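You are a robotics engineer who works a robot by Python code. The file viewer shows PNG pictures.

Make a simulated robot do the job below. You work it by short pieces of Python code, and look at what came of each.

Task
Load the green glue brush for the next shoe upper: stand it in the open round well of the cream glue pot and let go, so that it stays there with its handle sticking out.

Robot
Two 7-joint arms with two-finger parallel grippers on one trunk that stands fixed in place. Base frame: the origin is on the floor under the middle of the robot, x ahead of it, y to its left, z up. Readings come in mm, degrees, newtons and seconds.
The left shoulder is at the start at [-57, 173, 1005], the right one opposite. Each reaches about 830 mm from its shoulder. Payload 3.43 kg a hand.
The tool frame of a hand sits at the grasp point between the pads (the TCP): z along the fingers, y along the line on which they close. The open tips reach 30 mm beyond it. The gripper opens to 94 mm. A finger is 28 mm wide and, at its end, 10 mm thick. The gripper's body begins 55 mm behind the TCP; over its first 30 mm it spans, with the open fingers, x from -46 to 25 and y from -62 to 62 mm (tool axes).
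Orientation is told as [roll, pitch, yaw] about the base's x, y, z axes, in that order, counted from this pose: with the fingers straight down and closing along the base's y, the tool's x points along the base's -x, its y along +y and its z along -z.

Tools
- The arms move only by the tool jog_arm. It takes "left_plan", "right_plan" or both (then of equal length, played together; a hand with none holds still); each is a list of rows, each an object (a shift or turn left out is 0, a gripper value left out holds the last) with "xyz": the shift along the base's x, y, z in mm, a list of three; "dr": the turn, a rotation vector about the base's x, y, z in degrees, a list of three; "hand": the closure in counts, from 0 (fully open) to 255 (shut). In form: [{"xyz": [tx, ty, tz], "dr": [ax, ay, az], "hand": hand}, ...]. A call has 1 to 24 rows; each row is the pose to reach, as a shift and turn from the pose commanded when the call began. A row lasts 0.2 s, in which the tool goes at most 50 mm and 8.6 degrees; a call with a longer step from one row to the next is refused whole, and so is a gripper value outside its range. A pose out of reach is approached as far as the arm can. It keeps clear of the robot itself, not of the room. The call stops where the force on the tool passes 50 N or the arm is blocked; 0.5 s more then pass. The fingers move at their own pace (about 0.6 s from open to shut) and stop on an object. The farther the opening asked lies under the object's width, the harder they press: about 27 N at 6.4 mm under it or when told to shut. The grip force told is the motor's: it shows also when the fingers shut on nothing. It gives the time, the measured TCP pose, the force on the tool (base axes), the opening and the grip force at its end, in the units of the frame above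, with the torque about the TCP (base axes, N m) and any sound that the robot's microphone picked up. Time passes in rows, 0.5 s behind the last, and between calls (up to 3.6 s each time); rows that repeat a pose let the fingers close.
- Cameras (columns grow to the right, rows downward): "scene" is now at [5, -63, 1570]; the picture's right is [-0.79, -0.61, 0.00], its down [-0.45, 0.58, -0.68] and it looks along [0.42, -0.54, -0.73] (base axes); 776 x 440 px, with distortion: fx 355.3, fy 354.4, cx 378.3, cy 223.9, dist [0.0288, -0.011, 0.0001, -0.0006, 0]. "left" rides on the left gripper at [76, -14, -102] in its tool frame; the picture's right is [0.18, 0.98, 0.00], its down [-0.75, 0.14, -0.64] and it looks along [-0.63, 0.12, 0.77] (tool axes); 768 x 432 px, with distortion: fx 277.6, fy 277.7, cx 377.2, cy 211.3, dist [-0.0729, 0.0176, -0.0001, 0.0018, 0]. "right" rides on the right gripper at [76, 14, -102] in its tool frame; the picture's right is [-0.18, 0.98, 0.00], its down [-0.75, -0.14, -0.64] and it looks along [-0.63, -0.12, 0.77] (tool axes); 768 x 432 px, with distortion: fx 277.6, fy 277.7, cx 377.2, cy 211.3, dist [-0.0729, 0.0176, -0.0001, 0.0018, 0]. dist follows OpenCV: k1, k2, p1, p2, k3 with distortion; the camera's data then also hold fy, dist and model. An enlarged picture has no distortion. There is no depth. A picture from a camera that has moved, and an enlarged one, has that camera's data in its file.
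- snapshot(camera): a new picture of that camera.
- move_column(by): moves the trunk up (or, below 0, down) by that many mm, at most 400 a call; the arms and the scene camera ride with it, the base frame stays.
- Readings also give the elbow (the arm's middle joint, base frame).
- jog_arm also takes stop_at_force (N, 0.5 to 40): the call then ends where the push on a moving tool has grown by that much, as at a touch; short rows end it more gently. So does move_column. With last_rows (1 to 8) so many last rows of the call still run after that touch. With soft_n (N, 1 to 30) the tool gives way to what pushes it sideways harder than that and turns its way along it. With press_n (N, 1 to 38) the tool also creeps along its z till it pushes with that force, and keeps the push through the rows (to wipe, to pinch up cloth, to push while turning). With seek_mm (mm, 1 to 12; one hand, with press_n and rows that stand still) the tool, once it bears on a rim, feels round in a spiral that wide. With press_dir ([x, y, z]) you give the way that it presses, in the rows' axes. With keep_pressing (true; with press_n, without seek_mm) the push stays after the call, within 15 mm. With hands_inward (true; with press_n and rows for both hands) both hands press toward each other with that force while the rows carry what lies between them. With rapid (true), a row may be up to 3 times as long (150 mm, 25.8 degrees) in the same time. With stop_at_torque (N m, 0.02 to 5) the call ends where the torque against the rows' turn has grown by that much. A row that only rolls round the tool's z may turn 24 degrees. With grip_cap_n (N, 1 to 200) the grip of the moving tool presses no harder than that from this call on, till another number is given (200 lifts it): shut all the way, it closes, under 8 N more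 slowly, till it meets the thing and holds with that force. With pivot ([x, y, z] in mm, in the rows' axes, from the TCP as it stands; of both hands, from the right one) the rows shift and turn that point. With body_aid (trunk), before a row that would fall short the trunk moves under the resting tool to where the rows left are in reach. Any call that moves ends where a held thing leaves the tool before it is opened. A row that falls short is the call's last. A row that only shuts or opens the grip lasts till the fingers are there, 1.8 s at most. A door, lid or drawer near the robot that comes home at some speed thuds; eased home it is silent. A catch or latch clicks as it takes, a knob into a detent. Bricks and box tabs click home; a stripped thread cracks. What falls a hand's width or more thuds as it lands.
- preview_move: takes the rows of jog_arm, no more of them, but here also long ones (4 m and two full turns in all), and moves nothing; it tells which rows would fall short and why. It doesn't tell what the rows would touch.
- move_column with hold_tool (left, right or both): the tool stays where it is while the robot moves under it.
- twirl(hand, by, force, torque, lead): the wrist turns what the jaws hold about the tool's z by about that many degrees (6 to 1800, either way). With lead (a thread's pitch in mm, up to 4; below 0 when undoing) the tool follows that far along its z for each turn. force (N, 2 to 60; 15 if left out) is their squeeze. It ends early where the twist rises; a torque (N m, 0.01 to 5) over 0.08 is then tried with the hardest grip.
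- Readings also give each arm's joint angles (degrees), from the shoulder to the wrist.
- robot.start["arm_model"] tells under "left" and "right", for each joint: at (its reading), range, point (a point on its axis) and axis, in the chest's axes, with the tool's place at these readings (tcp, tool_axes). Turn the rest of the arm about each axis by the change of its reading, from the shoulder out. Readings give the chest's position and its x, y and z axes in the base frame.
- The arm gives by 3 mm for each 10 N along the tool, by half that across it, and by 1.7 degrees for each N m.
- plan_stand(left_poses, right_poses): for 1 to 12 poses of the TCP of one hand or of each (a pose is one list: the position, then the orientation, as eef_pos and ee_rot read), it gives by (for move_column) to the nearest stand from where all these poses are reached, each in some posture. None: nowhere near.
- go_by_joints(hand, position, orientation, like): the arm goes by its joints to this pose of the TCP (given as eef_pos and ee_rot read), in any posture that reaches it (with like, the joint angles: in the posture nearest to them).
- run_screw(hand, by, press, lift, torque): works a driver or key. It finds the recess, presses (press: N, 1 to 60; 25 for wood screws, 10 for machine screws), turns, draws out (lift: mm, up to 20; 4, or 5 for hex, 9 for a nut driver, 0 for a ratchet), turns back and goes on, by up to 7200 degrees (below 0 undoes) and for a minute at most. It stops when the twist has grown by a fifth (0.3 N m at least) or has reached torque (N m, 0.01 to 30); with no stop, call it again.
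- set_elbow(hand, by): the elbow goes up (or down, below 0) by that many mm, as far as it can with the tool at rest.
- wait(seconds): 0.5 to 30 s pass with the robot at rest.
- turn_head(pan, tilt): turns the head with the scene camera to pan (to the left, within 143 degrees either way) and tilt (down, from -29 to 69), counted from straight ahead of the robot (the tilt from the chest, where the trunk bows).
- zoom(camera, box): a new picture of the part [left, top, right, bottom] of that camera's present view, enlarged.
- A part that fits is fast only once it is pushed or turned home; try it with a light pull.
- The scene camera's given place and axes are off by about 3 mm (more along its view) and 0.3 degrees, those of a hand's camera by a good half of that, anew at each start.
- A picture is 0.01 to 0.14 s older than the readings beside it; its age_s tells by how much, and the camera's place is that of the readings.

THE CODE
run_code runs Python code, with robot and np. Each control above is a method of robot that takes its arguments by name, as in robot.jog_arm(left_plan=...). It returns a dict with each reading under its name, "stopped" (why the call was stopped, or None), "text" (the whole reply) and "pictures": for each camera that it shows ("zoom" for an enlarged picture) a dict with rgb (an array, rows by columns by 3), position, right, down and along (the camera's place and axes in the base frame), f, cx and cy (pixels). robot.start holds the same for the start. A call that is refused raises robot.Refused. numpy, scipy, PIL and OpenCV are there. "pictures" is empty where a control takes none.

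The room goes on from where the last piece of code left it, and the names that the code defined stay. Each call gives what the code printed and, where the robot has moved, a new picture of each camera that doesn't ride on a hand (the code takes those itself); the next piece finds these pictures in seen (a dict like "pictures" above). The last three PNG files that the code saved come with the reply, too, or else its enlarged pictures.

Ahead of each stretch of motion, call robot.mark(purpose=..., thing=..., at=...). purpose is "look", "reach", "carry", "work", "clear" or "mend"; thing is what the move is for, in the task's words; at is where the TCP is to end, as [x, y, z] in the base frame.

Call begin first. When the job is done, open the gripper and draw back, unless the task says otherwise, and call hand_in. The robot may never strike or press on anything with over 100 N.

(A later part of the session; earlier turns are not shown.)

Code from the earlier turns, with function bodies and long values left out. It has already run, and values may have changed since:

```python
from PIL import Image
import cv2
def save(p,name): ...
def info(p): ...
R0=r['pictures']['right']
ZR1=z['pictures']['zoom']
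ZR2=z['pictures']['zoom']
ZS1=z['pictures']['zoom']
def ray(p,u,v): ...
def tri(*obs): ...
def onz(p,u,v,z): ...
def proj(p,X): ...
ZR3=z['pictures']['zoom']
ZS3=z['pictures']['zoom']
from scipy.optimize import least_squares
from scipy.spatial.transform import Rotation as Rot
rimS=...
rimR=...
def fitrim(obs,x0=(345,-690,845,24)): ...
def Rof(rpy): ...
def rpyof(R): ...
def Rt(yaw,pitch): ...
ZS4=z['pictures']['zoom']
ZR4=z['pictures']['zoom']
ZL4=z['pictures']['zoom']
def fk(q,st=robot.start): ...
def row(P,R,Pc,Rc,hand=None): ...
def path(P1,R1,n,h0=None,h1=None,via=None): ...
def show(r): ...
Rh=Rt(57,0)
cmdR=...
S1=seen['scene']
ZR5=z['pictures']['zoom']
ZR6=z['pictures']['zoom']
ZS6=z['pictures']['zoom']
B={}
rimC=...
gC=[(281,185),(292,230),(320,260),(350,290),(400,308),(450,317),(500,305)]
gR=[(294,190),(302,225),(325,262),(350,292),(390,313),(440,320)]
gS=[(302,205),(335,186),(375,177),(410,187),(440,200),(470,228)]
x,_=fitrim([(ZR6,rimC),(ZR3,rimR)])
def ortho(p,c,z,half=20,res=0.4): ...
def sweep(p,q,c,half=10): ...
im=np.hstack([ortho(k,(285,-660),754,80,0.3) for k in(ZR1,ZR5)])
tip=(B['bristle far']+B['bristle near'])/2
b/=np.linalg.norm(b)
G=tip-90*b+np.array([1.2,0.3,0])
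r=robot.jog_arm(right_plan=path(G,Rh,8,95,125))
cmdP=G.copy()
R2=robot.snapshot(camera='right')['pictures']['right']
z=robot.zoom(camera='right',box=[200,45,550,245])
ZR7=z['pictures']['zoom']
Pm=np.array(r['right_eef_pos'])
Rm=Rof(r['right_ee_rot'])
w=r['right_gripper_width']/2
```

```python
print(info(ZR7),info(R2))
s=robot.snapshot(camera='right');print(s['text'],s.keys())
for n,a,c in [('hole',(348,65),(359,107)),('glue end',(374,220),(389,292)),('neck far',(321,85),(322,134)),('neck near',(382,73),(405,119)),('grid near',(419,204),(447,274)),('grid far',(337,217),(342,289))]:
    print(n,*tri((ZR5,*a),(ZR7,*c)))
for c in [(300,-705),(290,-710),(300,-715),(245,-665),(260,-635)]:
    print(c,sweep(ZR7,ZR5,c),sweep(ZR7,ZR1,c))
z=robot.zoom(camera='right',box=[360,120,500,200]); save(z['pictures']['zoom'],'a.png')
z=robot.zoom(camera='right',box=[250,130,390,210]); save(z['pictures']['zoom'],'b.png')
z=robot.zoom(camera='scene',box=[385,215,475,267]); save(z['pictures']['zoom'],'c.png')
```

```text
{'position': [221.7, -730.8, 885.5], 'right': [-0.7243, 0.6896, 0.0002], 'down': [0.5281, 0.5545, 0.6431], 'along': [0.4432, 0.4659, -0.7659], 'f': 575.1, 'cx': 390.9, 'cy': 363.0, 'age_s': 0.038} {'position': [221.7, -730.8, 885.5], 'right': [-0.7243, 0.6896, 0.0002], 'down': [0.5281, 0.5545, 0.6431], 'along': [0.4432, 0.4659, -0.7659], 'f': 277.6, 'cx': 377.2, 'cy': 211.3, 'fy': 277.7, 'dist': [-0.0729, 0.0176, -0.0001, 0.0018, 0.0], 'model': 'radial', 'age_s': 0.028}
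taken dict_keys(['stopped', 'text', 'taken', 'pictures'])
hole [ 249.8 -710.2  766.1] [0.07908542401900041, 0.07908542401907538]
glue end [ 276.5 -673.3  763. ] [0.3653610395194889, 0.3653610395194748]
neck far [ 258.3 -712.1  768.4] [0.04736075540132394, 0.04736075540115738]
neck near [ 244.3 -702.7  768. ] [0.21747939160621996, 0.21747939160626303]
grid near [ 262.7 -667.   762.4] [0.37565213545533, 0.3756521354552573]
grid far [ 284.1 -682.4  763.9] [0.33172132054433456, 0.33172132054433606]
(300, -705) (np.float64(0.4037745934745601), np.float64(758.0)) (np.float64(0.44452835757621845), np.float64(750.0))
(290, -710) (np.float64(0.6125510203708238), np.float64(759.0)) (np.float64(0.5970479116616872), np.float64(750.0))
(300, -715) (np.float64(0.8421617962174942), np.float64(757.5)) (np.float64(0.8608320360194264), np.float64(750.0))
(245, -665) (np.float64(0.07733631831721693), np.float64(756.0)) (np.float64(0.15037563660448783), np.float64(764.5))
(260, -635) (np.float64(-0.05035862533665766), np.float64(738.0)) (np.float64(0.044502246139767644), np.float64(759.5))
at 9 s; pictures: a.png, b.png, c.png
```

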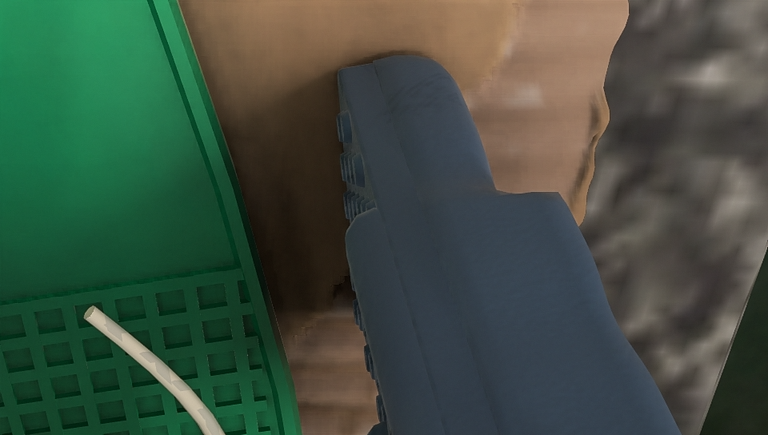

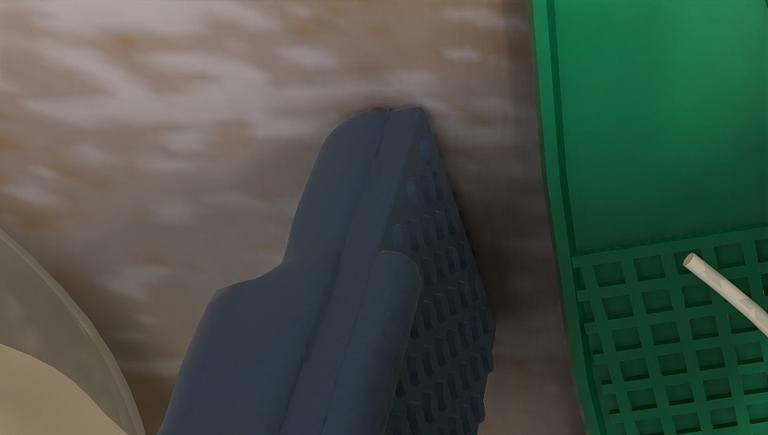

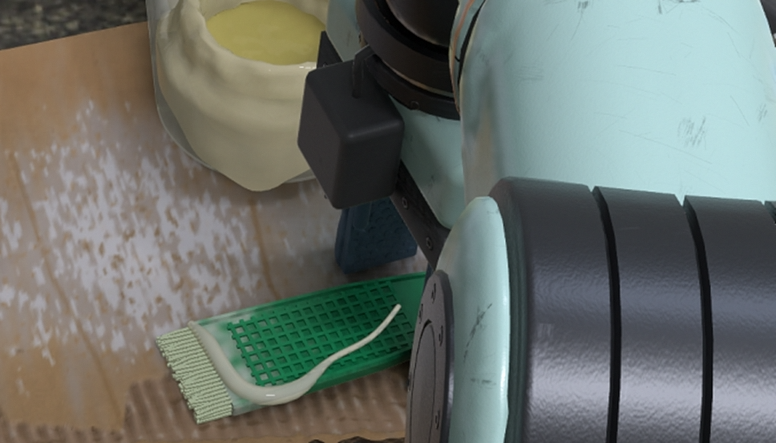

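```python
G2=cmdP+np.array([-0.6,0.8,4.4])
robot.mark(purpose='reach',thing='green glue brush',at=[float(x) for x in G2])
pl=[row(G2,Rh,cmdP,cmdR,h) for h in(140,165,190,255,255)]
r=robot.jog_arm(right_plan=pl);show(r);cmdP=G2.copy()
z=robot.zoom(camera='right',box=[200,45,550,245]); ZR8=z['pictures']['zoom']; save(ZR8,'a.png')
z=robot.zoom(camera='scene',box=[385,215,475,267]); ZS8=z['pictures']['zoom']; save(ZS8,'c.png')
rg=r
```

```text
None {'time': 10.1, 'right_eef_pos': [275.1, -673.7, 784.3], 'right_ee_rot': [0.1, -0.1, 57.2], 'right_force': [0.1, 0.3, 0.6], 'right_mean force': [-0.3, -0.13, -0.17], 'right_torque': [-0.04, -0.03, 0.0], 'right_gripper_width': 32.6, 'right_grasp_force': 26.4, 'right_joint angles': [53.1, 49.2, -3.1, 44.3, -2.5, 65.6, -112.6], 'right_elbow': [113.2, -438.4, 1081.4], 'chest position': [-86.3, -1.2, 1009.6]}
at 10 s; pictures: scene, a.png, c.png
```

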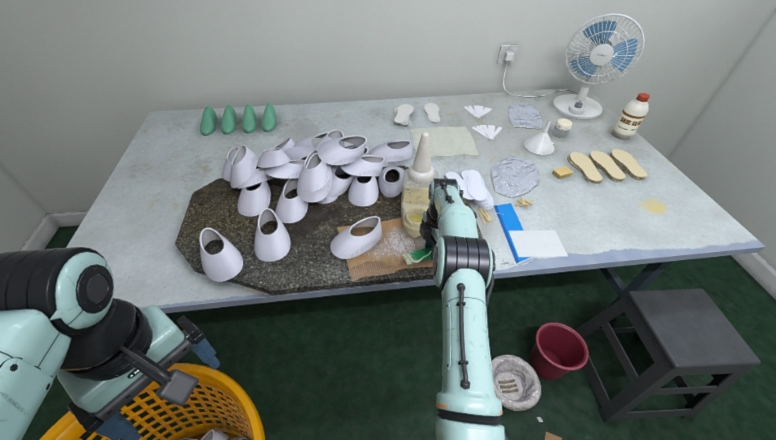

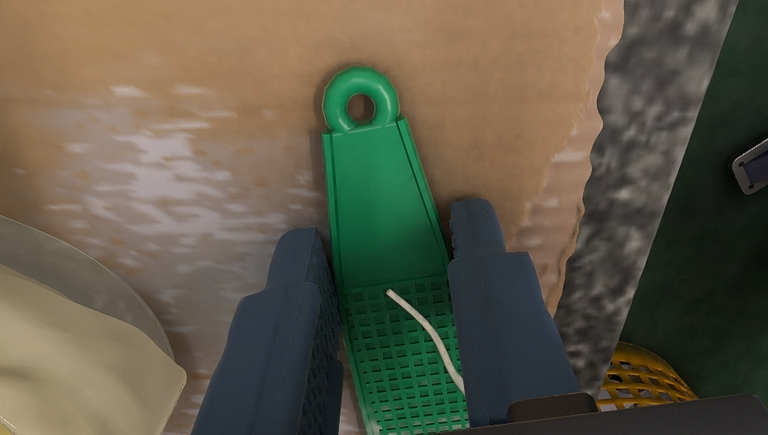

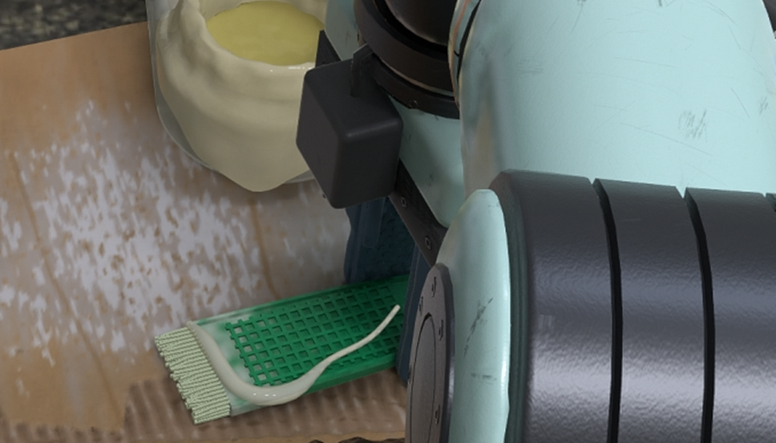

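```python
Pm=np.array(rg['right_eef_pos']);Rm=Rof(rg['right_ee_rot'])
print('tip in tool',Rm.T@(np.array([322.6,-600.3,757])-Pm))
tipT=np.array([-88.,0,27])
W=np.array([370.,-726.5,806])
def ik(P,R,q):
    q=np.array(q,float)
    def err(q):
        p,r,_=fk(q);return np.r_[(P-p),200*Rot.from_matrix(R@r.T).as_rotvec()]
    for _ in range(30):
        e=err(q)
        if np.linalg.norm(e)<0.1:break
        J=np.stack([(e-err(q+0.01*np.eye(7)[i]))/0.01 for i in range(7)],1)
        q=q+J.T@np.linalg.solve(J@J.T+0.01*np.eye(6),e)
    return q
def ss(x): x=np.clip(x,0,1);return 0.5-0.5*np.cos(np.pi*x)
def trap(x,a=0.25):
    x=float(np.clip(x,0,1));v=1/(1-a)
    return v*x*x/(2*a) if x<a else (1-v*(1-x)**2/(2*a) if x>1-a else v*(x-a/2))
def carry(yaw,t,n=24):
    Rf=Rt(yaw,90-t);f=Rf[:,2].copy();f[2]=0;f/=np.linalg.norm(f)
    T0=cmdP+cmdR@tipT;T1=W+4*f+[0,0,28];out=[]
    for i in range(1,n+1):
        u=i/n;s=trap((u-0.1)/0.9)
        R=Rot.from_rotvec(Rf[:,1]*np.radians(90-t)*s).as_matrix()@Rt(57+(yaw-57)*s,0)
        T=T0+(T1-T0)*ss((u-0.35)/0.65);T[2]=T0[2]+(T1[2]+8-T0[2])*ss(u/0.5)-8*ss((u-0.7)/0.3)
        Pf=T1-Rf@tipT
        P=cmdP+(Pf-cmdP)*ss((u-0.3)/0.7);P[2]=(T-R@tipT)[2]
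        out.append((P,R))
    return out
for yaw in(128,145):
    ps=carry(yaw,12);q=rg['right_joint angles'];pp=(cmdP,cmdR)
    for P,R in ps:
        q=ik(P,R,q);T=P+R@tipT
        print(P,T,round(np.linalg.norm((T-W)[:2])),q,fk(q)[2][3],round(np.linalg.norm(P-pp[0])),round(np.degrees(Rot.from_matrix(R@pp[1].T).magnitude()),1));pp=(P,R)
    print(robot.preview_move(right_plan=[row(P,R,cmdP,cmdR) for P,R in ps])['text'])
print([onz(S1,*a,750) for a in[(331,250),(381,238),(365,252),(492,205),(480,175)]])
```

```text
tip in tool [-87.4  -0.2  27.5]
[ 274.3 -674.7  784.7] [ 322.2 -600.9  757.7] 134 [  53.1   48.8   -3.1   45.1   -2.5   65.  -112.5] [ 114.3 -439.2 1083.1] 1 0.0
[ 274.3 -674.7  788.9] [ 322.2 -600.9  761.9] 134 [  53.1   48.3   -3.1   45.2   -2.5   65.4 -112.5] [ 113.9 -438.7 1085.6] 4 0.0
[ 274.3 -674.7  795.8] [ 322.1 -600.9  768.8] 134 [  53.    47.5   -3.1   45.7   -2.6   65.7 -112.6] [ 113.1 -437.7 1090.3] 7 0.2
[ 274.3 -674.7  805.2] [ 321.2 -600.5  777.6] 135 [  52.9   45.5   -3.    47.9   -2.7   64.4 -113.4] [ 110.8 -435.5 1100.9] 9 1.3
[ 274.3 -674.7  816.7] [ 319.5 -599.9  788. ] 136 [  52.9   42.6   -2.7   51.7   -3.    61.7 -115. ] [ 106.8 -431.9 1116.5] 11 2.5
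[ 274.3 -674.7  829.6] [ 317.  -599.1  799.1] 138 [  53.    39.    -2.2   56.6   -3.4   57.6 -117.3] [ 101.  -426.7 1135.2] 13 3.7
[ 274.3 -674.7  843.5] [ 313.7 -598.5  810.2] 140 [  53.3   35.    -1.5   62.3   -3.9   52.3 -120.3] [  93.4 -419.9 1155.5] 14 4.9
[ 274.8 -675.   857.9] [ 310.2 -598.7  820.5] 141 [  53.8   30.9   -0.6   68.3   -4.6   45.9 -123.9] [  84.5 -412.  1175.6] 14 6.1
[ 276.9 -676.1  871.7] [ 308.1 -600.5  829.4] 140 [  54.3   27.4    0.4   73.4   -5.4   39.6 -127.7] [  76.3 -404.3 1191.9] 14 6.5
[ 280.5 -678.   883.9] [ 307.7 -604.   836.3] 137 [  54.8   24.7    1.4   77.5   -6.3   33.4 -131.3] [  69.6 -397.6 1204.3] 13 6.5
[ 285.5 -680.6  893.8] [ 309.  -609.3  840.5] 132 [  55.2   22.7    2.2   80.9   -7.4   27.2 -134.5] [  64.7 -392.3 1213. ] 11 6.5
[ 291.8 -683.9  901.1] [ 311.9 -616.2  842. ] 125 [  55.3   21.4    2.7   83.7   -9.    20.9 -137.2] [  61.9 -388.7 1218.3] 10 6.5
[ 299.1 -687.7  906.9] [ 316.1 -624.7  842. ] 115 [  54.8   20.7    2.4   86.   -11.3   14.6 -139.1] [  61.3 -386.1 1221.3] 10 6.5
[ 307.1 -691.9  912.6] [ 321.5 -634.5  842. ] 104 [  53.1   20.5    0.6   87.7  -14.3    8.3 -139.8] [  63.4 -383.6 1222.5] 11 6.5
[ 315.7 -696.3  917.8] [ 327.7 -645.5  842. ] 91 [  49.3   20.7   -3.9   89.   -17.5    1.9 -139.8] [  69.6 -380.  1222.4] 11 6.5
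[ 324.4 -700.8  922.6] [ 334.6 -657.5  842. ] 78 [  43.1   21.6  -11.6   90.   -19.    -4.8 -140.2] [  80.5 -374.8 1220.6] 11 6.5
[ 332.9 -705.3  926.7] [ 341.6 -670.2  842. ] 63 [  36.7   23.2  -19.7   90.6  -17.8  -11.5 -142.9] [  93.9 -369.3 1216.7] 10 6.5
[ 341.1 -709.5  929.4] [ 348.6 -683.4  841.5] 48 [  32.    25.3  -26.1   90.9  -15.   -18.1 -147.1] [ 107.3 -365.2 1210.4] 10 6.5
[ 348.5 -713.4  930.6] [ 355.1 -696.6  840.3] 33 [  28.8   27.9  -30.6   90.9  -11.8  -24.6 -151.6] [ 120.1 -362.8 1201.8] 8 6.4
[ 355.  -716.8  930.1] [ 360.9 -708.2  838.7] 20 [  27.1   30.5  -33.4   90.5   -9.   -30.  -155.4] [ 131.2 -361.9 1192.2] 7 5.4
[ 360.3 -719.5  928.8] [ 365.8 -717.5  837. ] 10 [  26.1   32.8  -35.2   89.8   -6.9  -34.  -158.2] [ 140.1 -361.7 1182.9] 6 4.2
[ 364.2 -721.6  927.3] [ 369.5 -724.2  835.4] 2 [  25.7   34.6  -36.3   89.1   -5.2  -36.8 -160.1] [ 146.6 -361.9 1175.2] 5 3.0
[ 366.7 -722.8  926.1] [ 371.7 -728.3  834.4] 2 [  25.5   35.7  -36.8   88.6   -4.2  -38.4 -161.3] [ 150.6 -362.  1170.2] 3 1.8
[ 367.5 -723.3  925.7] [ 372.5 -729.7  834. ] 4 [  25.4   36.1  -37.    88.4   -3.9  -38.9 -161.7] [ 151.9 -362.1 1168.5] 1 0.6
every row is in reach
[ 274.3 -674.7  784.7] [ 322.2 -600.9  757.7] 134 [  53.1   48.8   -3.1   45.1   -2.5   65.  -112.5] [ 114.3 -439.2 1083.1] 1 0.0
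[ 274.3 -674.7  788.9] [ 322.2 -600.9  761.9] 134 [  53.1   48.3   -3.1   45.2   -2.5   65.4 -112.5] [ 113.9 -438.7 1085.6] 4 0.0
[ 274.3 -674.7  795.8] [ 322.  -600.8  768.8] 135 [  53.    47.5   -3.1   45.7   -2.5   65.7 -112.7] [ 113.  -437.8 1090.2] 7 0.2
[ 274.3 -674.7  804.7] [ 321.  -600.2  777.6] 135 [  53.2   45.6   -2.7   47.7   -2.5   64.6 -113.9] [ 110.2 -436.1 1100.2] 9 1.5
[ 274.3 -674.7  815.4] [ 318.9 -599.   788. ] 137 [  53.6   42.9   -2.    51.3   -2.4   62.  -116.2] [ 105.3 -433.6 1114.8] 11 2.8
[ 274.3 -674.7  827.3] [ 315.8 -597.6  799.1] 140 [  54.4   39.5   -0.8   55.9   -2.2   58.1 -119.7] [  98.  -430.  1132.2] 12 4.2
[ 274.3 -674.7  840. ] [ 311.6 -596.   810.2] 143 [  55.7   35.8    0.9   61.3   -1.7   53.1 -124.5] [  88.4 -425.5 1151.2] 13 5.5
[ 274.8 -675.   853.2] [ 306.9 -595.2  820.5] 146 [  57.7   31.9    3.2   67.    -0.8   47.1 -130.8] [  76.9 -420.3 1169.8] 13 6.8
[ 276.9 -676.1  866.2] [ 303.5 -596.   829.4] 146 [  60.2   28.7    6.1   71.8    0.5   41.2 -137.8] [  65.7 -415.5 1184.9] 13 7.3
[ 280.5 -678.1  877.9] [ 302.  -598.8  836.3] 145 [  63.1   26.3    9.4   75.6    2.1   35.6 -145.2] [  55.6 -411.9 1196. ] 12 7.3
[ 285.4 -680.7  887.7] [ 302.3 -603.5  840.5] 140 [  66.4   24.7   13.3   78.7    4.1   30.1 -153. ] [  46.5 -409.9 1203.5] 11 7.3
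[ 291.7 -684.   895.2] [ 304.4 -610.   842. ] 134 [  70.2   23.9   18.    81.2    6.3   24.5 -161.3] [  37.9 -410.1 1207.4] 10 7.3
[ 298.9 -687.9  901.5] [ 308.2 -618.3  842. ] 125 [  74.7   23.9   23.8   83.2    8.4   19.  -170. ] [  29.1 -412.8 1208.2] 10 7.3
[ 306.8 -692.2  907.9] [ 313.4 -628.2  842. ] 113 [  79.8   24.7   30.8   84.7    9.9   13.6 -178.7] [  19.1 -417.8 1206.2] 11 7.3
[ 315.3 -696.7  914. ] [ 319.9 -639.5  842. ] 100 [  85.2   26.4   38.7   85.8    9.8    8.2 -186.7] [   7.8 -425.3 1200.9] 11 7.3
[ 323.9 -701.3  919.6] [ 327.3 -651.9  842. ] 86 [  90.    29.1   46.5   86.5    7.7    3.  -193.4] [  -4.  -434.6 1192.1] 11 7.3
[ 332.4 -705.8  924.6] [ 335.3 -665.2  842. ] 70 [  93.6   32.4   53.1   86.9    3.7   -2.1 -198.8] [ -15.1 -444.7 1180.2] 11 7.3
[ 340.5 -710.2  928.1] [ 343.5 -679.2  841.5] 54 [  95.8   36.2   58.3   87.1   -1.5   -7.  -203.2] [ -24.4 -454.9 1165.5] 10 7.3
[ 347.9 -714.1  929.9] [ 351.5 -693.3  840.3] 38 [  96.9   40.    62.1   87.1   -7.3  -11.7 -207. ] [ -31.6 -464.5 1148.8] 9 7.2
[ 354.3 -717.5  929.9] [ 358.9 -705.7  838.7] 24 [  97.    43.4   64.2   86.6  -12.7  -15.5 -210. ] [ -35.2 -472.1 1132.9] 7 6.0
[ 359.6 -720.4  928.7] [ 365.  -715.7  837. ] 12 [  96.7   46.2   65.4   85.9  -17.   -18.3 -212.1] [ -36.4 -477.6 1119.4] 6 4.7
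[ 363.4 -722.4  927.3] [ 369.5 -722.9  835.4] 4 [  96.2   48.2   66.    85.1  -20.2  -20.3 -213.5] [ -36.4 -481.3 1109. ] 5 3.4
[ 365.8 -723.7  926.1] [ 372.3 -727.3  834.4] 2 [  95.8   49.4   66.2   84.6  -22.2  -21.4 -214.3] [ -36.  -483.4 1102.6] 3 2.0
[ 366.6 -724.1  925.7] [ 373.3 -728.8  834. ] 4 [  95.7   49.8   66.3   84.4  -22.8  -21.8 -214.6] [ -35.8 -484.  1100.4] 1 0.7
every row is in reach
[array([ 523. , -500.3,  750. ]), array([ 435. , -628.4,  750. ]), array([ 438.8, -556.2,  750. ]), array([ 232.8, -970.4,  750. ]), array([  336.7, -1089. ,   750. ])]
at 10 s; pictures: scene
```

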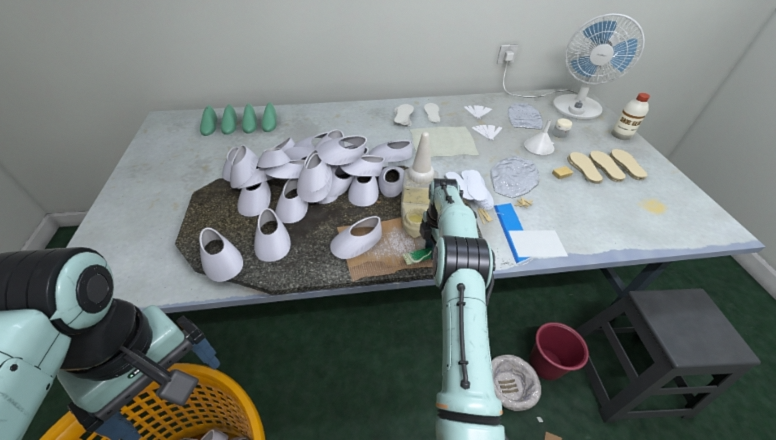

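```python
for yaw in(100,110,116,122):
    ps=carry(yaw,12);q=rg['right_joint angles'];Q=[]
    ps.append((ps[-1][0]-[0,0,80],ps[-1][1]))
    for P,R in ps:
        q=ik(P,R,q);Q.append(q)
    Q=np.array(Q);print(yaw,Q[-2],Q[-1],fk(Q[-1])[2][3],np.abs(np.diff(Q[:-1],axis=0)).max(0),Q[:,6].min())
    ps=ps[1:]
    pr=robot.preview_move(right_plan=[row(P,R,cmdP,cmdR) for P,R in ps]);print({k:v for k,v in pr.items() if k!='pictures'})
```

```text
100 [   1.6   80.4 -102.5   78.1  -64.3   -5.8  -28. ] [   6.1   90.2 -102.    74.   -57.1   -2.6  -25. ] [ 254.7 -241.3  942.9] [ 6.1 13.1 15.7  5.4  8.1  8.4 16.3] -113.45037410335297
{'stopped': None, 'text': 'every row is in reach', 'every row is in reach': ''}
110 [   2.    80.1 -102.5   84.2  -17.5  -19.8  -76.9] [   6.9   92.4 -104.1   80.3   -6.   -17.9  -75.1] [ 252.1 -241.5  931.4] [10.4 10.1 16.3  5.8  8.2  8.5  9.5] -117.0534113553818
{'stopped': None, 'text': 'every row is in reach', 'every row is in reach': ''}
116 [   2.    70.7  -92.3   86.6   -4.8  -27.4 -103. ] [   6.7   82.9  -92.3   82.7    7.7  -27.7 -103.2] [ 255.8 -256.7  975. ] [11.1  7.9 16.5  5.9  7.3  7.7  7.1] -121.16984110761561
{'stopped': None, 'text': 'every row is in reach', 'every row is in reach': ''}
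122 [   6.1   53.8  -72.7   88.    -0.3  -34.9 -132.4] [  11.2   64.9  -70.1   84.2    9.2  -38.8 -132.9] [ 238.  -302.5 1051.2] [10.3  5.4 13.9  6.   5.7  7.2  3.8] -132.89098021309238
{'stopped': None, 'text': 'every row is in reach', 'every row is in reach': ''}
at 10 s; pictures: scene
```

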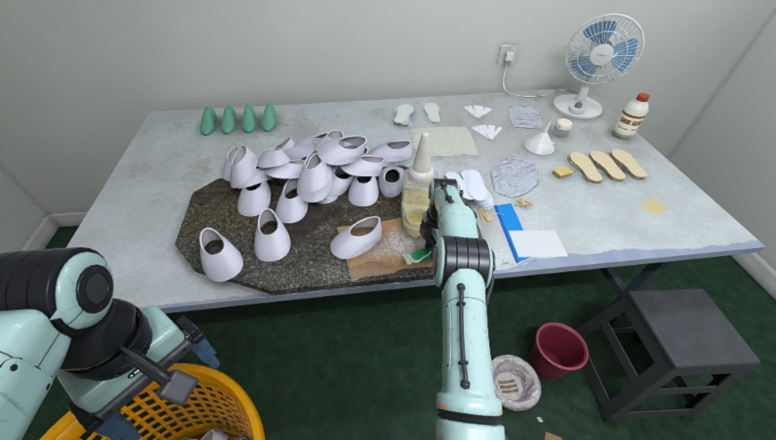

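```python
ps=carry(126.5,12)
pl=[row(P,R,cmdP,cmdR) for P,R in ps]
t=robot.preview_move(right_plan=pl[1:]+[row(ps[-1][0]-[0,0,80],ps[-1][1],cmdP,cmdR)])['text'];print(t)
if t.startswith('every row'):
    robot.mark(purpose='carry',thing='green glue brush',at=[float(x) for x in ps[-1][0]])
    r=robot.jog_arm(right_plan=pl);print(r['text']);cmdP,cmdR=ps[-1]
    R3=robot.snapshot(camera='right')['pictures']['right'];save(R3,'r1.png')
    z=robot.zoom(camera='right',box=[200,45,550,245]); ZR9=z['pictures']['zoom']; save(ZR9,'a.png')
    z=robot.zoom(camera='scene',box=[340,160,500,250]); ZS9=z['pictures']['zoom']; save(ZS9,'c.png')
    print(cmdP,rpyof(cmdR))
```

```text
every row is in reach
time: 15.3
left_eef_pos: [296.4, -26.1, 1121.9]
left_ee_rot: [0.1, 0.0, 0.0]
left_force: [-0.4, 0.5, 0.1]
left_torque: [0.01, -0.03, 0.01]
left_gripper_width: 94.1
left_grasp_force: 0.1
left_joint angles: [-45.1, 19.0, 1.4, 80.6, -20.1, 89.4, 46.8]
left_elbow: [81.2, 178.7, 1298.1]
right_eef_pos: [367.1, -722.0, 927.2]
right_ee_rot: [0.1, 77.9, 126.5]
right_force: [0.8, 0.3, 0.0]
right_torque: [0.03, 0.01, -0.01]
right_gripper_width: 32.5
right_grasp_force: 26.9
right_joint angles: [17.5, 40.1, -49.4, 88.2, -2.8, -38.1, -153.4]
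right_elbow: [172.2, -342.3, 1159.5]
right joints allow a turn about the tool's z of: [360.0, -130.0]
trunk travel left (down, up): [-282.0, 54.0]
chest position: [-86.5, 0.6, 1009.4]
chest axes: [[0.9899, 0.0, -0.142], [0.0, 1.0, 0.0], [0.142, 0.0, 0.9899]]
head pan, tilt: [-52.1, 46.8]
[ 367.6 -723.2  925.7] [  0.   78.  126.5]
at 15 s; pictures: scene, r1.png, a.png, c.png
```

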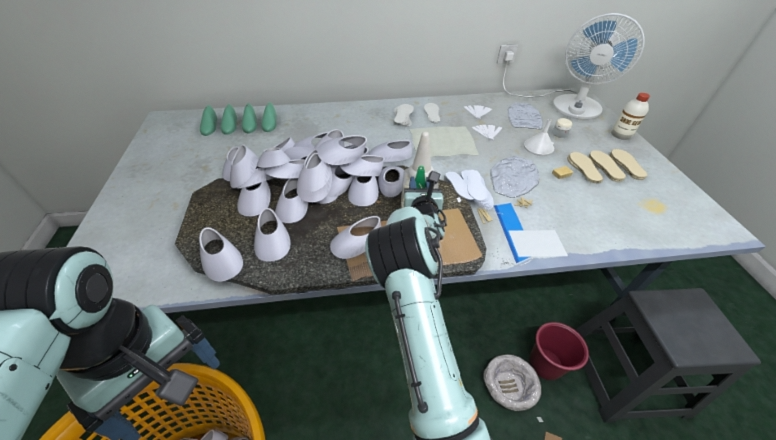

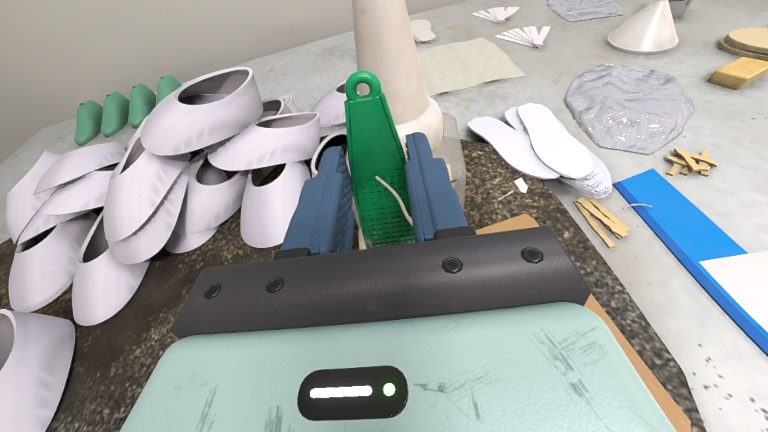

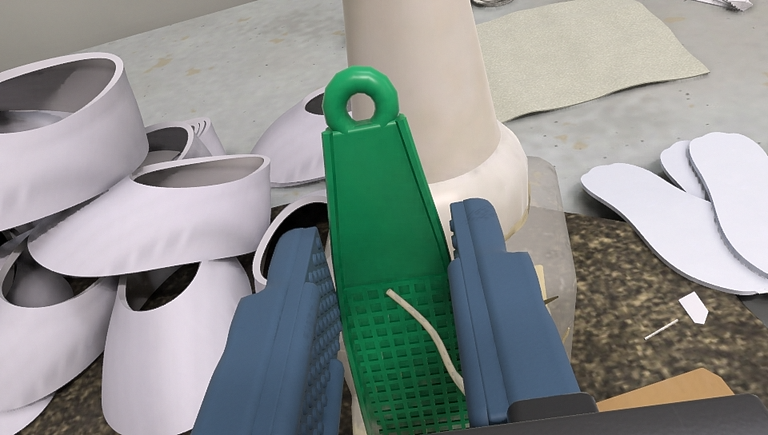

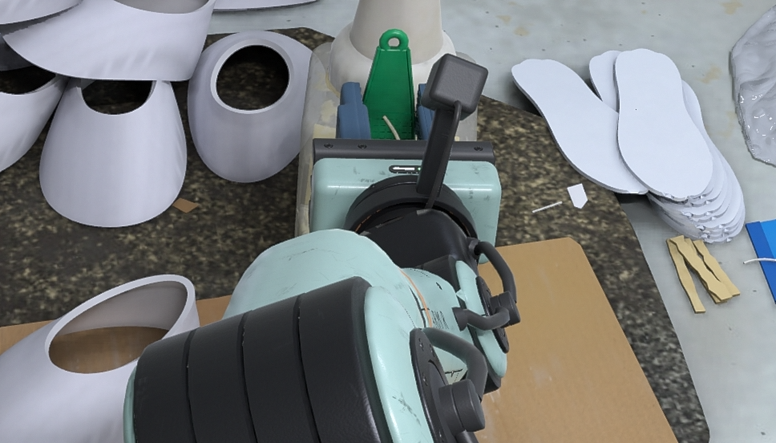

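```python
Pm3=np.array(r['right_eef_pos']);Rm3=Rof(r['right_ee_rot'])
print('tip',Pm3+Rm3@tipT)
print('chip',tri((ZR9,693,307),(ZR2,202,73)),tri((ZR9,693,307),(ZS9,577,196)))
print('stick',tri((ZR9,646,337),(ZR2,256,85)),tri((ZR9,646,337),(ZS9,533,212)))
print('card corner',tri((ZR9,702,369),(R0,104,27)),tri((ZR9,702,369),(ZS9,570,238)))
print('hole',tri((ZR9,360,106),(ZS9,394,42)),Pm3+Rm3@np.array([41,0,27]))
print('glue end',tri((ZR9,389,292),(ZS9,386,119)),Pm3+Rm3@np.array([-4,0,23]))
for zz in(802,806,810):
    print(zz,[least_squares(lambda x:[np.linalg.norm(onz(p,u,v,zz)[:2]-x[:2])-x[2] for u,v in pts],[370,-727,30]).x for p,pts in[(ZR6,rimC),(ZR3,rimR),(ZS3,rimS)]])
l=robot.snapshot(camera='left')['pictures']['left'];print(proj(l,[W,Pm3+Rm3@tipT,Pm3]))
```

```text
tip [ 371.8 -728.4  835.5]
chip (array([ 332.5, -955. ,  721. ]), [0.13991305392103545, 0.13991305392101627]) (array([ 329.8, -921.2,  754.5]), [1.1194317393544513, 1.1194317393543727])
stick (array([ 349.6, -917.6,  722.5]), [0.4423955212384046, 0.4423955212384079]) (array([ 345.3, -889. ,  754.4]), [1.5593334644826111, 1.5593334644826142])
card corner (array([ 264.5,    6.7, 1731.4]), [75.86161064439456, 75.86161064439459]) (array([ 312.6, -880.5,  755. ]), [0.7612265050396272, 0.7612265050393248])
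hole (array([ 394.5, -757. ,  957. ]), [0.5177760806450853, 0.5177760806447371]) [ 387.9 -750.2  961.6]
glue end (array([ 387.5, -744.2,  911.6]), [0.05879742812104989, 0.058797428121293085]) [ 379.9 -739.4  918.5]
802 [array([ 370.6, -726.5,   31.6]), array([ 370.5, -728.5,   30.7]), array([ 377.1, -732.1,   31. ])]
806 [array([ 366.8, -726.6,   30.9]), array([ 369. , -724.8,   30.5]), array([ 375.2, -728.6,   30.8])]
810 [array([ 363. , -726.7,   30.1]), array([ 367.5, -721.1,   30.2]), array([ 373.2, -725.1,   30.6])]
[[ -240.1   -12.8]
 [ -330.4   -24.5]
 [-1023.   -146.1]]
at 15 s; pictures: none, as the robot has not moved
```

```python
def cor(p,e):
    q=dict(p);A=np.stack([p['right'],p['down'],p['along']],1);A2=A@Rot.from_rotvec(e[:3],degrees=True).as_matrix()
    q['position']=np.array(p['position'])+A@e[3:6];q['right'],q['down'],q['along']=A2.T;return q
cams={'ZR1':(ZR1,'r',0),'ZR2':(ZR2,'r',0),'ZR3':(ZR3,'r',0),'ZR4':(ZR4,'r',0),'ZR5':(ZR5,'r',1),'ZR6':(ZR6,'r',1),'ZR7':(ZR7,'r',2),'ZR9':(ZR9,'r',3),'ZS1':(ZS1,'s',4),'ZS3':(ZS3,'s',4),'ZS4':(ZS4,'s',4),'ZS9':(ZS9,'s',5),'ZL4':(ZL4,'l',6)}
tr=[{'ZR1':(157,146),'ZS1':(601,161),'ZR5':(348,65),'ZR7':(359,107)},{'ZR1':(321,219),'ZS1':(434,192),'ZR5':(374,220),'ZR7':(389,292)},{'ZR1':(616,369),'ZS1':(92,238),'ZR5':(375,412)},{'ZR1':(622,259),'ZS1':(148,352),'ZR5':(461,400)},{'ZR1':(168,184),'ZS1':(577,132),'ZR5':(321,85),'ZR7':(322,134)},{'ZR1':(318,163),'ZS1':(465,244),'ZR5':(419,204),'ZR7':(447,274)},{'ZS4':(269,357),'ZR4':(603,279),'ZL4':(474,290)},{'ZS4':(568,172),'ZR4':(254,255),'ZL4':(134,156)},{'ZR9':(693,307),'ZR2':(202,73),'ZS9':(577,196)},{'ZR9':(646,337),'ZR2':(256,85),'ZS9':(533,212)},{'ZR9':(360,106),'ZS9':(394,42)},{'ZR9':(389,292),'ZS9':(386,119)}]
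def build(x):
    E={'r':x[0:6],'s':x[6:12],'l':x[12:18]}
    return {k:cor(p,E[c]+x[18+6*j:24+6*j]) for k,(p,c,j) in cams.items()}
sig=np.r_[[.2]*3,[2]*3,[.3]*3,[3,3,5],[.2]*3,[2]*3,np.tile([.07]*3+[.7]*3,7)]
def res(x,out=False):
    C=build(x);rr=list(x[:60]/sig);Xs=[]
    for t in tr:
        X,_=tri(*[(C[k],*uv) for k,uv in t.items()]);Xs.append(X)
        for k,uv in t.items():
            o,d=ray(C[k],*uv);rr+=list(np.cross(X-o,d)/0.4)
    a=Rm.T@(Xs[1]-Pm);c=Rm3.T@(Xs[-1]-Pm3);rr+=[(a[2]-c[2])/1.0]
    a=Rm.T@(Xs[0]-Pm);c=Rm3.T@(Xs[-2]-Pm3);rr+=[(a[2]-c[2])/1.0,(a[2]-27.5)/2]
    for k,pts in[('ZR6',rimC),('ZR3',rimR),('ZS3',rimS)]:
        rr+=[(np.linalg.norm(onz(C[k],u,v,x[62])[:2]-x[60:62])-x[63])/1.5 for u,v in pts]
    return Xs if out else rr
s=least_squares(res,np.r_[np.zeros(60),370,-727,806,30]);print(s.cost,np.round(s.x[:18],2).tolist(),s.x[60:])
Xs=res(s.x,True);print(np.array(Xs));tt=Rm.T@((Xs[2]+Xs[3])/2-Pm);print(tt,Pm3+Rm3@tt)
```

```text
26.129087340682254 [-0.13, 0.01, 0.0, -0.53, 2.09, -1.7, -0.04, 0.23, -0.21, -1.87, 1.88, 1.05, -0.08, -0.02, 0.07, 0.01, 0.7, 0.24] [ 370.4 -726.2  807.7   30.8]
[[ 253.7 -708.2  756.1]
 [ 279.9 -671.   760.3]
 [ 338.8 -610.1  756.5]
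 [ 308.3 -590.4  756.8]
 [ 262.9 -710.3  758.7]
 [ 266.1 -663.7  757.9]
 [ 395.  -453.7  748.5]
 [ 367.8 -558.7  748.4]
 [ 327.9 -923.8  749.9]
 [ 344.2 -891.5  749. ]
 [ 389.7 -751.1  959.5]
 [ 381.7 -737.4  916.5]]
[-87.9  -1.   27.8] [ 373.  -728.5  835.4]
at 15 s; pictures: none, as the robot has not moved
```

```python
dz=np.r_[np.arange(1,11)*5.0,50+np.arange(1,15)*2.2]
robot.mark(purpose='carry',thing='green glue brush',at=[float(x) for x in cmdP-[0,0,dz[-1]]])
r=robot.jog_arm(right_plan=[{'xyz':[0,0,-float(d)]} for d in dz],stop_at_force=2.0);print(r['text'])
Pm4=np.array(r['right_eef_pos']);Rm4=Rof(r['right_ee_rot']);print('tip',Pm4+Rm4@tt)
R4=robot.snapshot(camera='right')['pictures']['right'];save(R4,'r1.png')
z=robot.zoom(camera='right',box=[200,45,550,245]); ZR10=z['pictures']['zoom']; save(ZR10,'a.png')
z=robot.zoom(camera='scene',box=[360,175,480,243]); ZS10=z['pictures']['zoom']; save(ZS10,'c.png')
```

```text
time: 20.7
left_eef_pos: [296.5, -26.0, 1121.7]
left_ee_rot: [0.1, 0.0, 0.0]
left_force: [-0.5, 0.4, 0.2]
left_torque: [0.0, -0.01, 0.0]
left_gripper_width: 94.1
left_grasp_force: 0.0
left_joint angles: [-45.1, 19.0, 1.4, 80.6, -20.1, 89.4, 46.8]
left_elbow: [81.2, 178.7, 1298.1]
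right_eef_pos: [367.4, -724.2, 850.7]
right_ee_rot: [0.4, 77.8, 126.8]
right_force: [0.5, -0.9, 0.5]
right_torque: [-0.02, 0.0, -0.01]
right_gripper_width: 32.3
right_grasp_force: 26.4
right_joint angles: [21.3, 51.2, -48.2, 84.8, 2.7, -43.9, -151.9]
right_elbow: [196.3, -350.7, 1098.5]
right joints allow a turn about the tool's z of: [360.0, -130.0]
trunk travel left (down, up): [-281.0, 54.0]
chest position: [-86.5, 0.7, 1009.5]
chest axes: [[0.9899, 0.0, -0.142], [0.0, 1.0, -0.0001], [0.142, 0.0001, 0.9899]]
head pan, tilt: [-52.1, 46.8]
stopped in row 24 (right hand): the force on the tool changed by as much as was asked; the commanded pose now lies on the row's line, as far along as the tool got
tip [ 373.2 -730.6  758.9]
at 22 s; pictures: scene, r1.png, a.png, c.png
```

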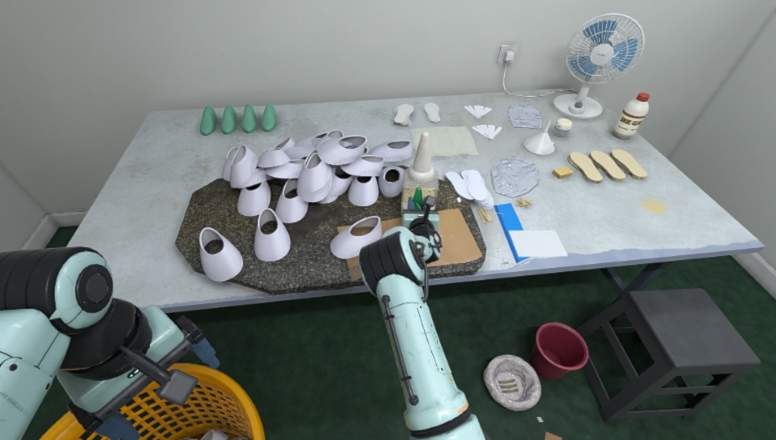

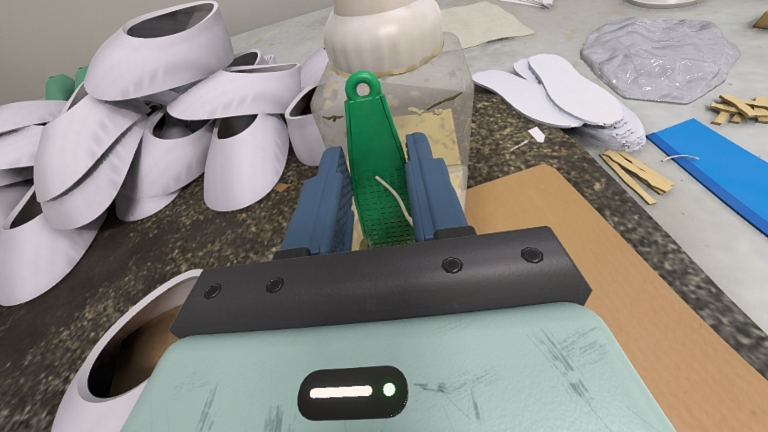

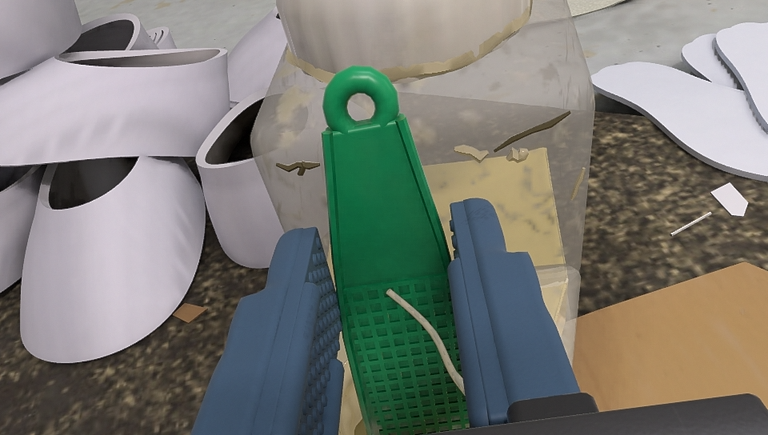

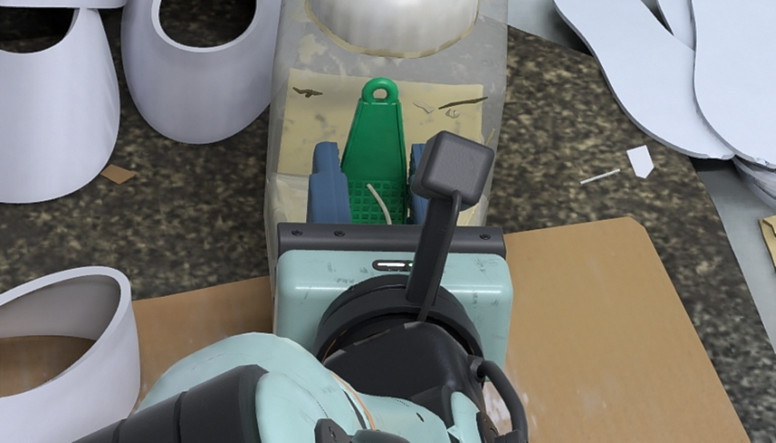

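```python
cmdP=Pm4.copy();f=cmdR[:,2].copy();f[2]=0;f/=np.linalg.norm(f)
Pe=cmdP-120*f+[0,0,80]
pl=[{'hand':h} for h in(150,120,90,70)]+path(Pe,cmdR,9,70,0,via=cmdP-60*f+[0,0,15])
t=robot.preview_move(right_plan=pl)['text'];print(t)
if t.startswith('every row'):
    robot.mark(purpose='clear',thing='green glue brush',at=[float(x) for x in Pe])
    r=robot.jog_arm(right_plan=pl);print(r['text']);cmdP=Pe
    R5=robot.snapshot(camera='right')['pictures']['right'];save(R5,'r1.png')
    z=robot.zoom(camera='right',box=[220,40,540,220]); ZR11=z['pictures']['zoom']; save(ZR11,'a.png')
    z=robot.zoom(camera='scene',box=[310,125,530,250]); ZS11=z['pictures']['zoom']; save(ZS11,'c.png')
```

```text
every row is in reach
time: 25.5
left_eef_pos: [296.4, -26.1, 1121.9]
left_ee_rot: [0.1, 0.0, 0.0]
left_force: [0.3, -0.7, -0.6]
left_torque: [0.03, -0.02, -0.03]
left_gripper_width: 94.1
left_grasp_force: 0.0
left_joint angles: [-45.1, 19.0, 1.4, 80.5, -20.2, 89.5, 46.8]
left_elbow: [80.8, 180.5, 1297.4]
right_eef_pos: [296.6, -625.6, 931.0]
right_ee_rot: [0.4, 77.8, 126.6]
right_force: [-0.3, 0.1, 1.1]
right_torque: [0.0, -0.04, -0.03]
right_gripper_width: 91.4
right_grasp_force: 0.0
right_joint angles: [-3.8, 34.2, -67.0, 119.4, -1.5, -55.1, -153.0]
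right_elbow: [171.6, -280.7, 1212.4]
right joints allow a turn about the tool's z of: [360.0, -130.0]
trunk travel left (down, up): [-281.0, 54.0]
chest position: [-86.8, 0.5, 1009.0]
chest axes: [[0.9898, 0.0, -0.1423], [0.0, 1.0, 0.0001], [0.1423, -0.0001, 0.9898]]
head pan, tilt: [-52.1, 46.8]
at 25 s; pictures: scene, r1.png, a.png, c.png
```

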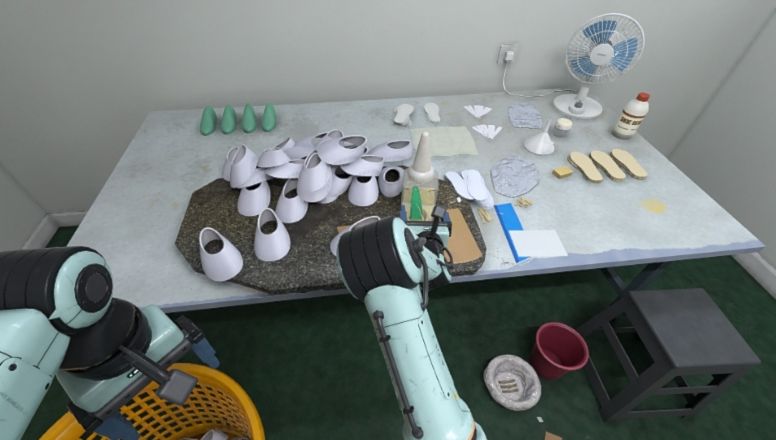

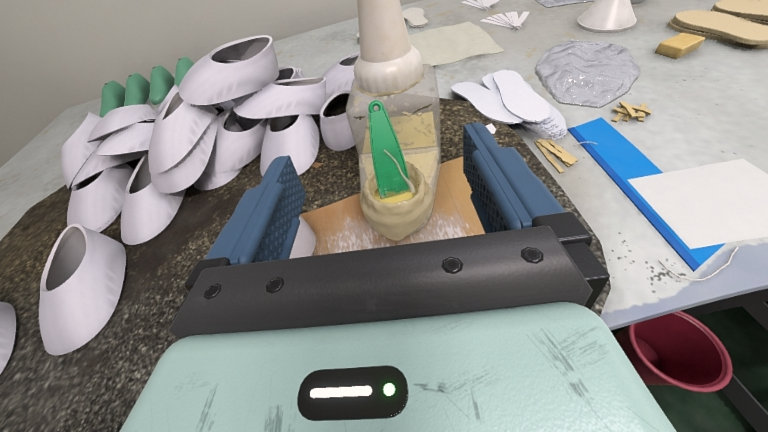

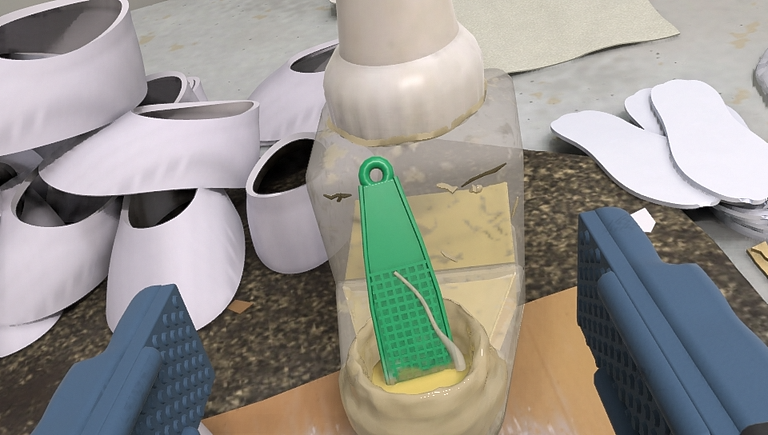

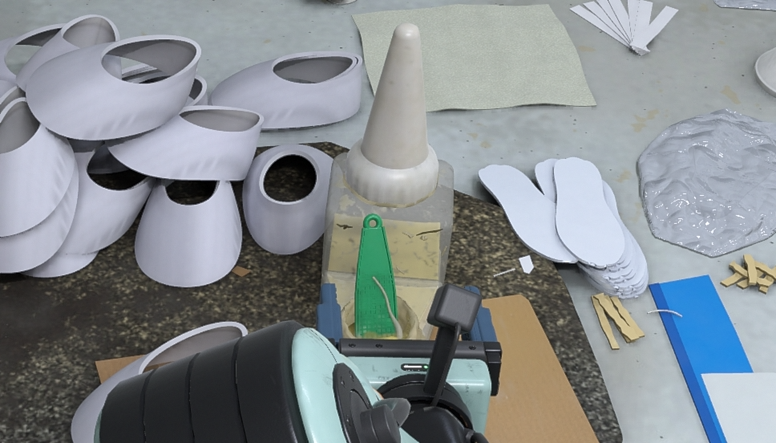

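```python
r=robot.wait(seconds=2)
z=robot.zoom(camera='right',box=[220,40,540,220]); ZR12=z['pictures']['zoom']; save(ZR12,'a.png')
z=robot.zoom(camera='scene',box=[310,125,530,250]); save(z['pictures']['zoom'],'c.png')
```

```text
at 27 s; pictures: scene, a.png, c.png
```

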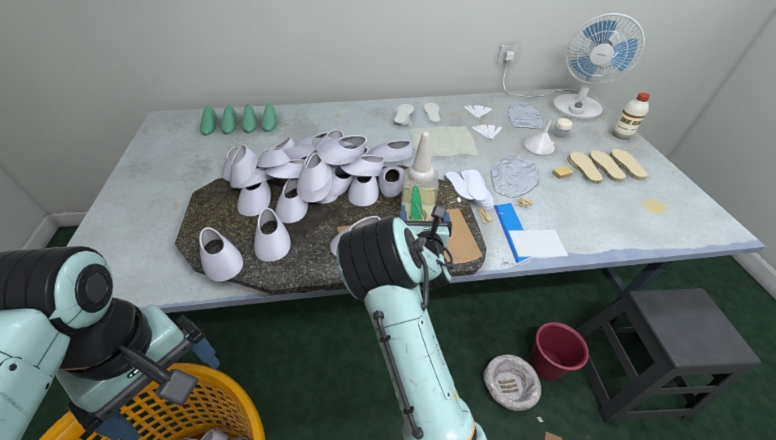

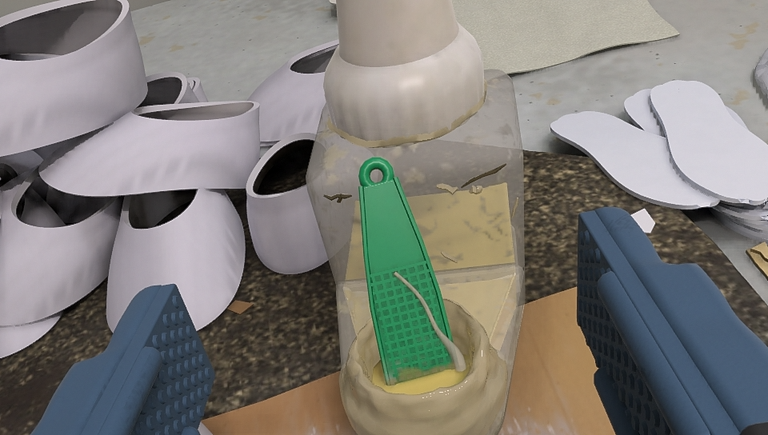

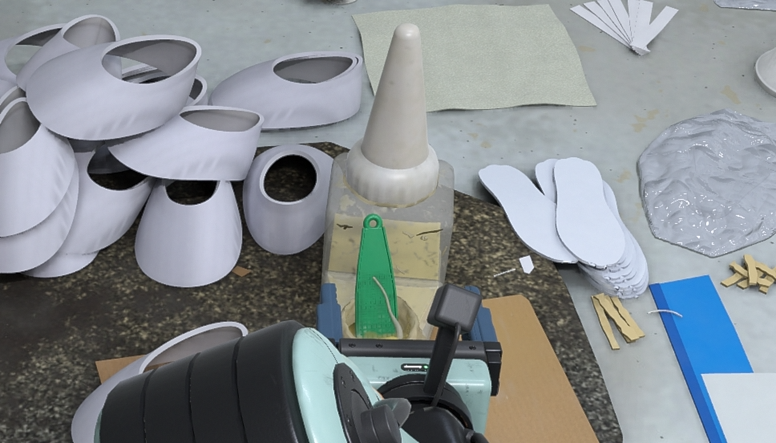

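Request:
hand_in()

```text
Handed in.
```

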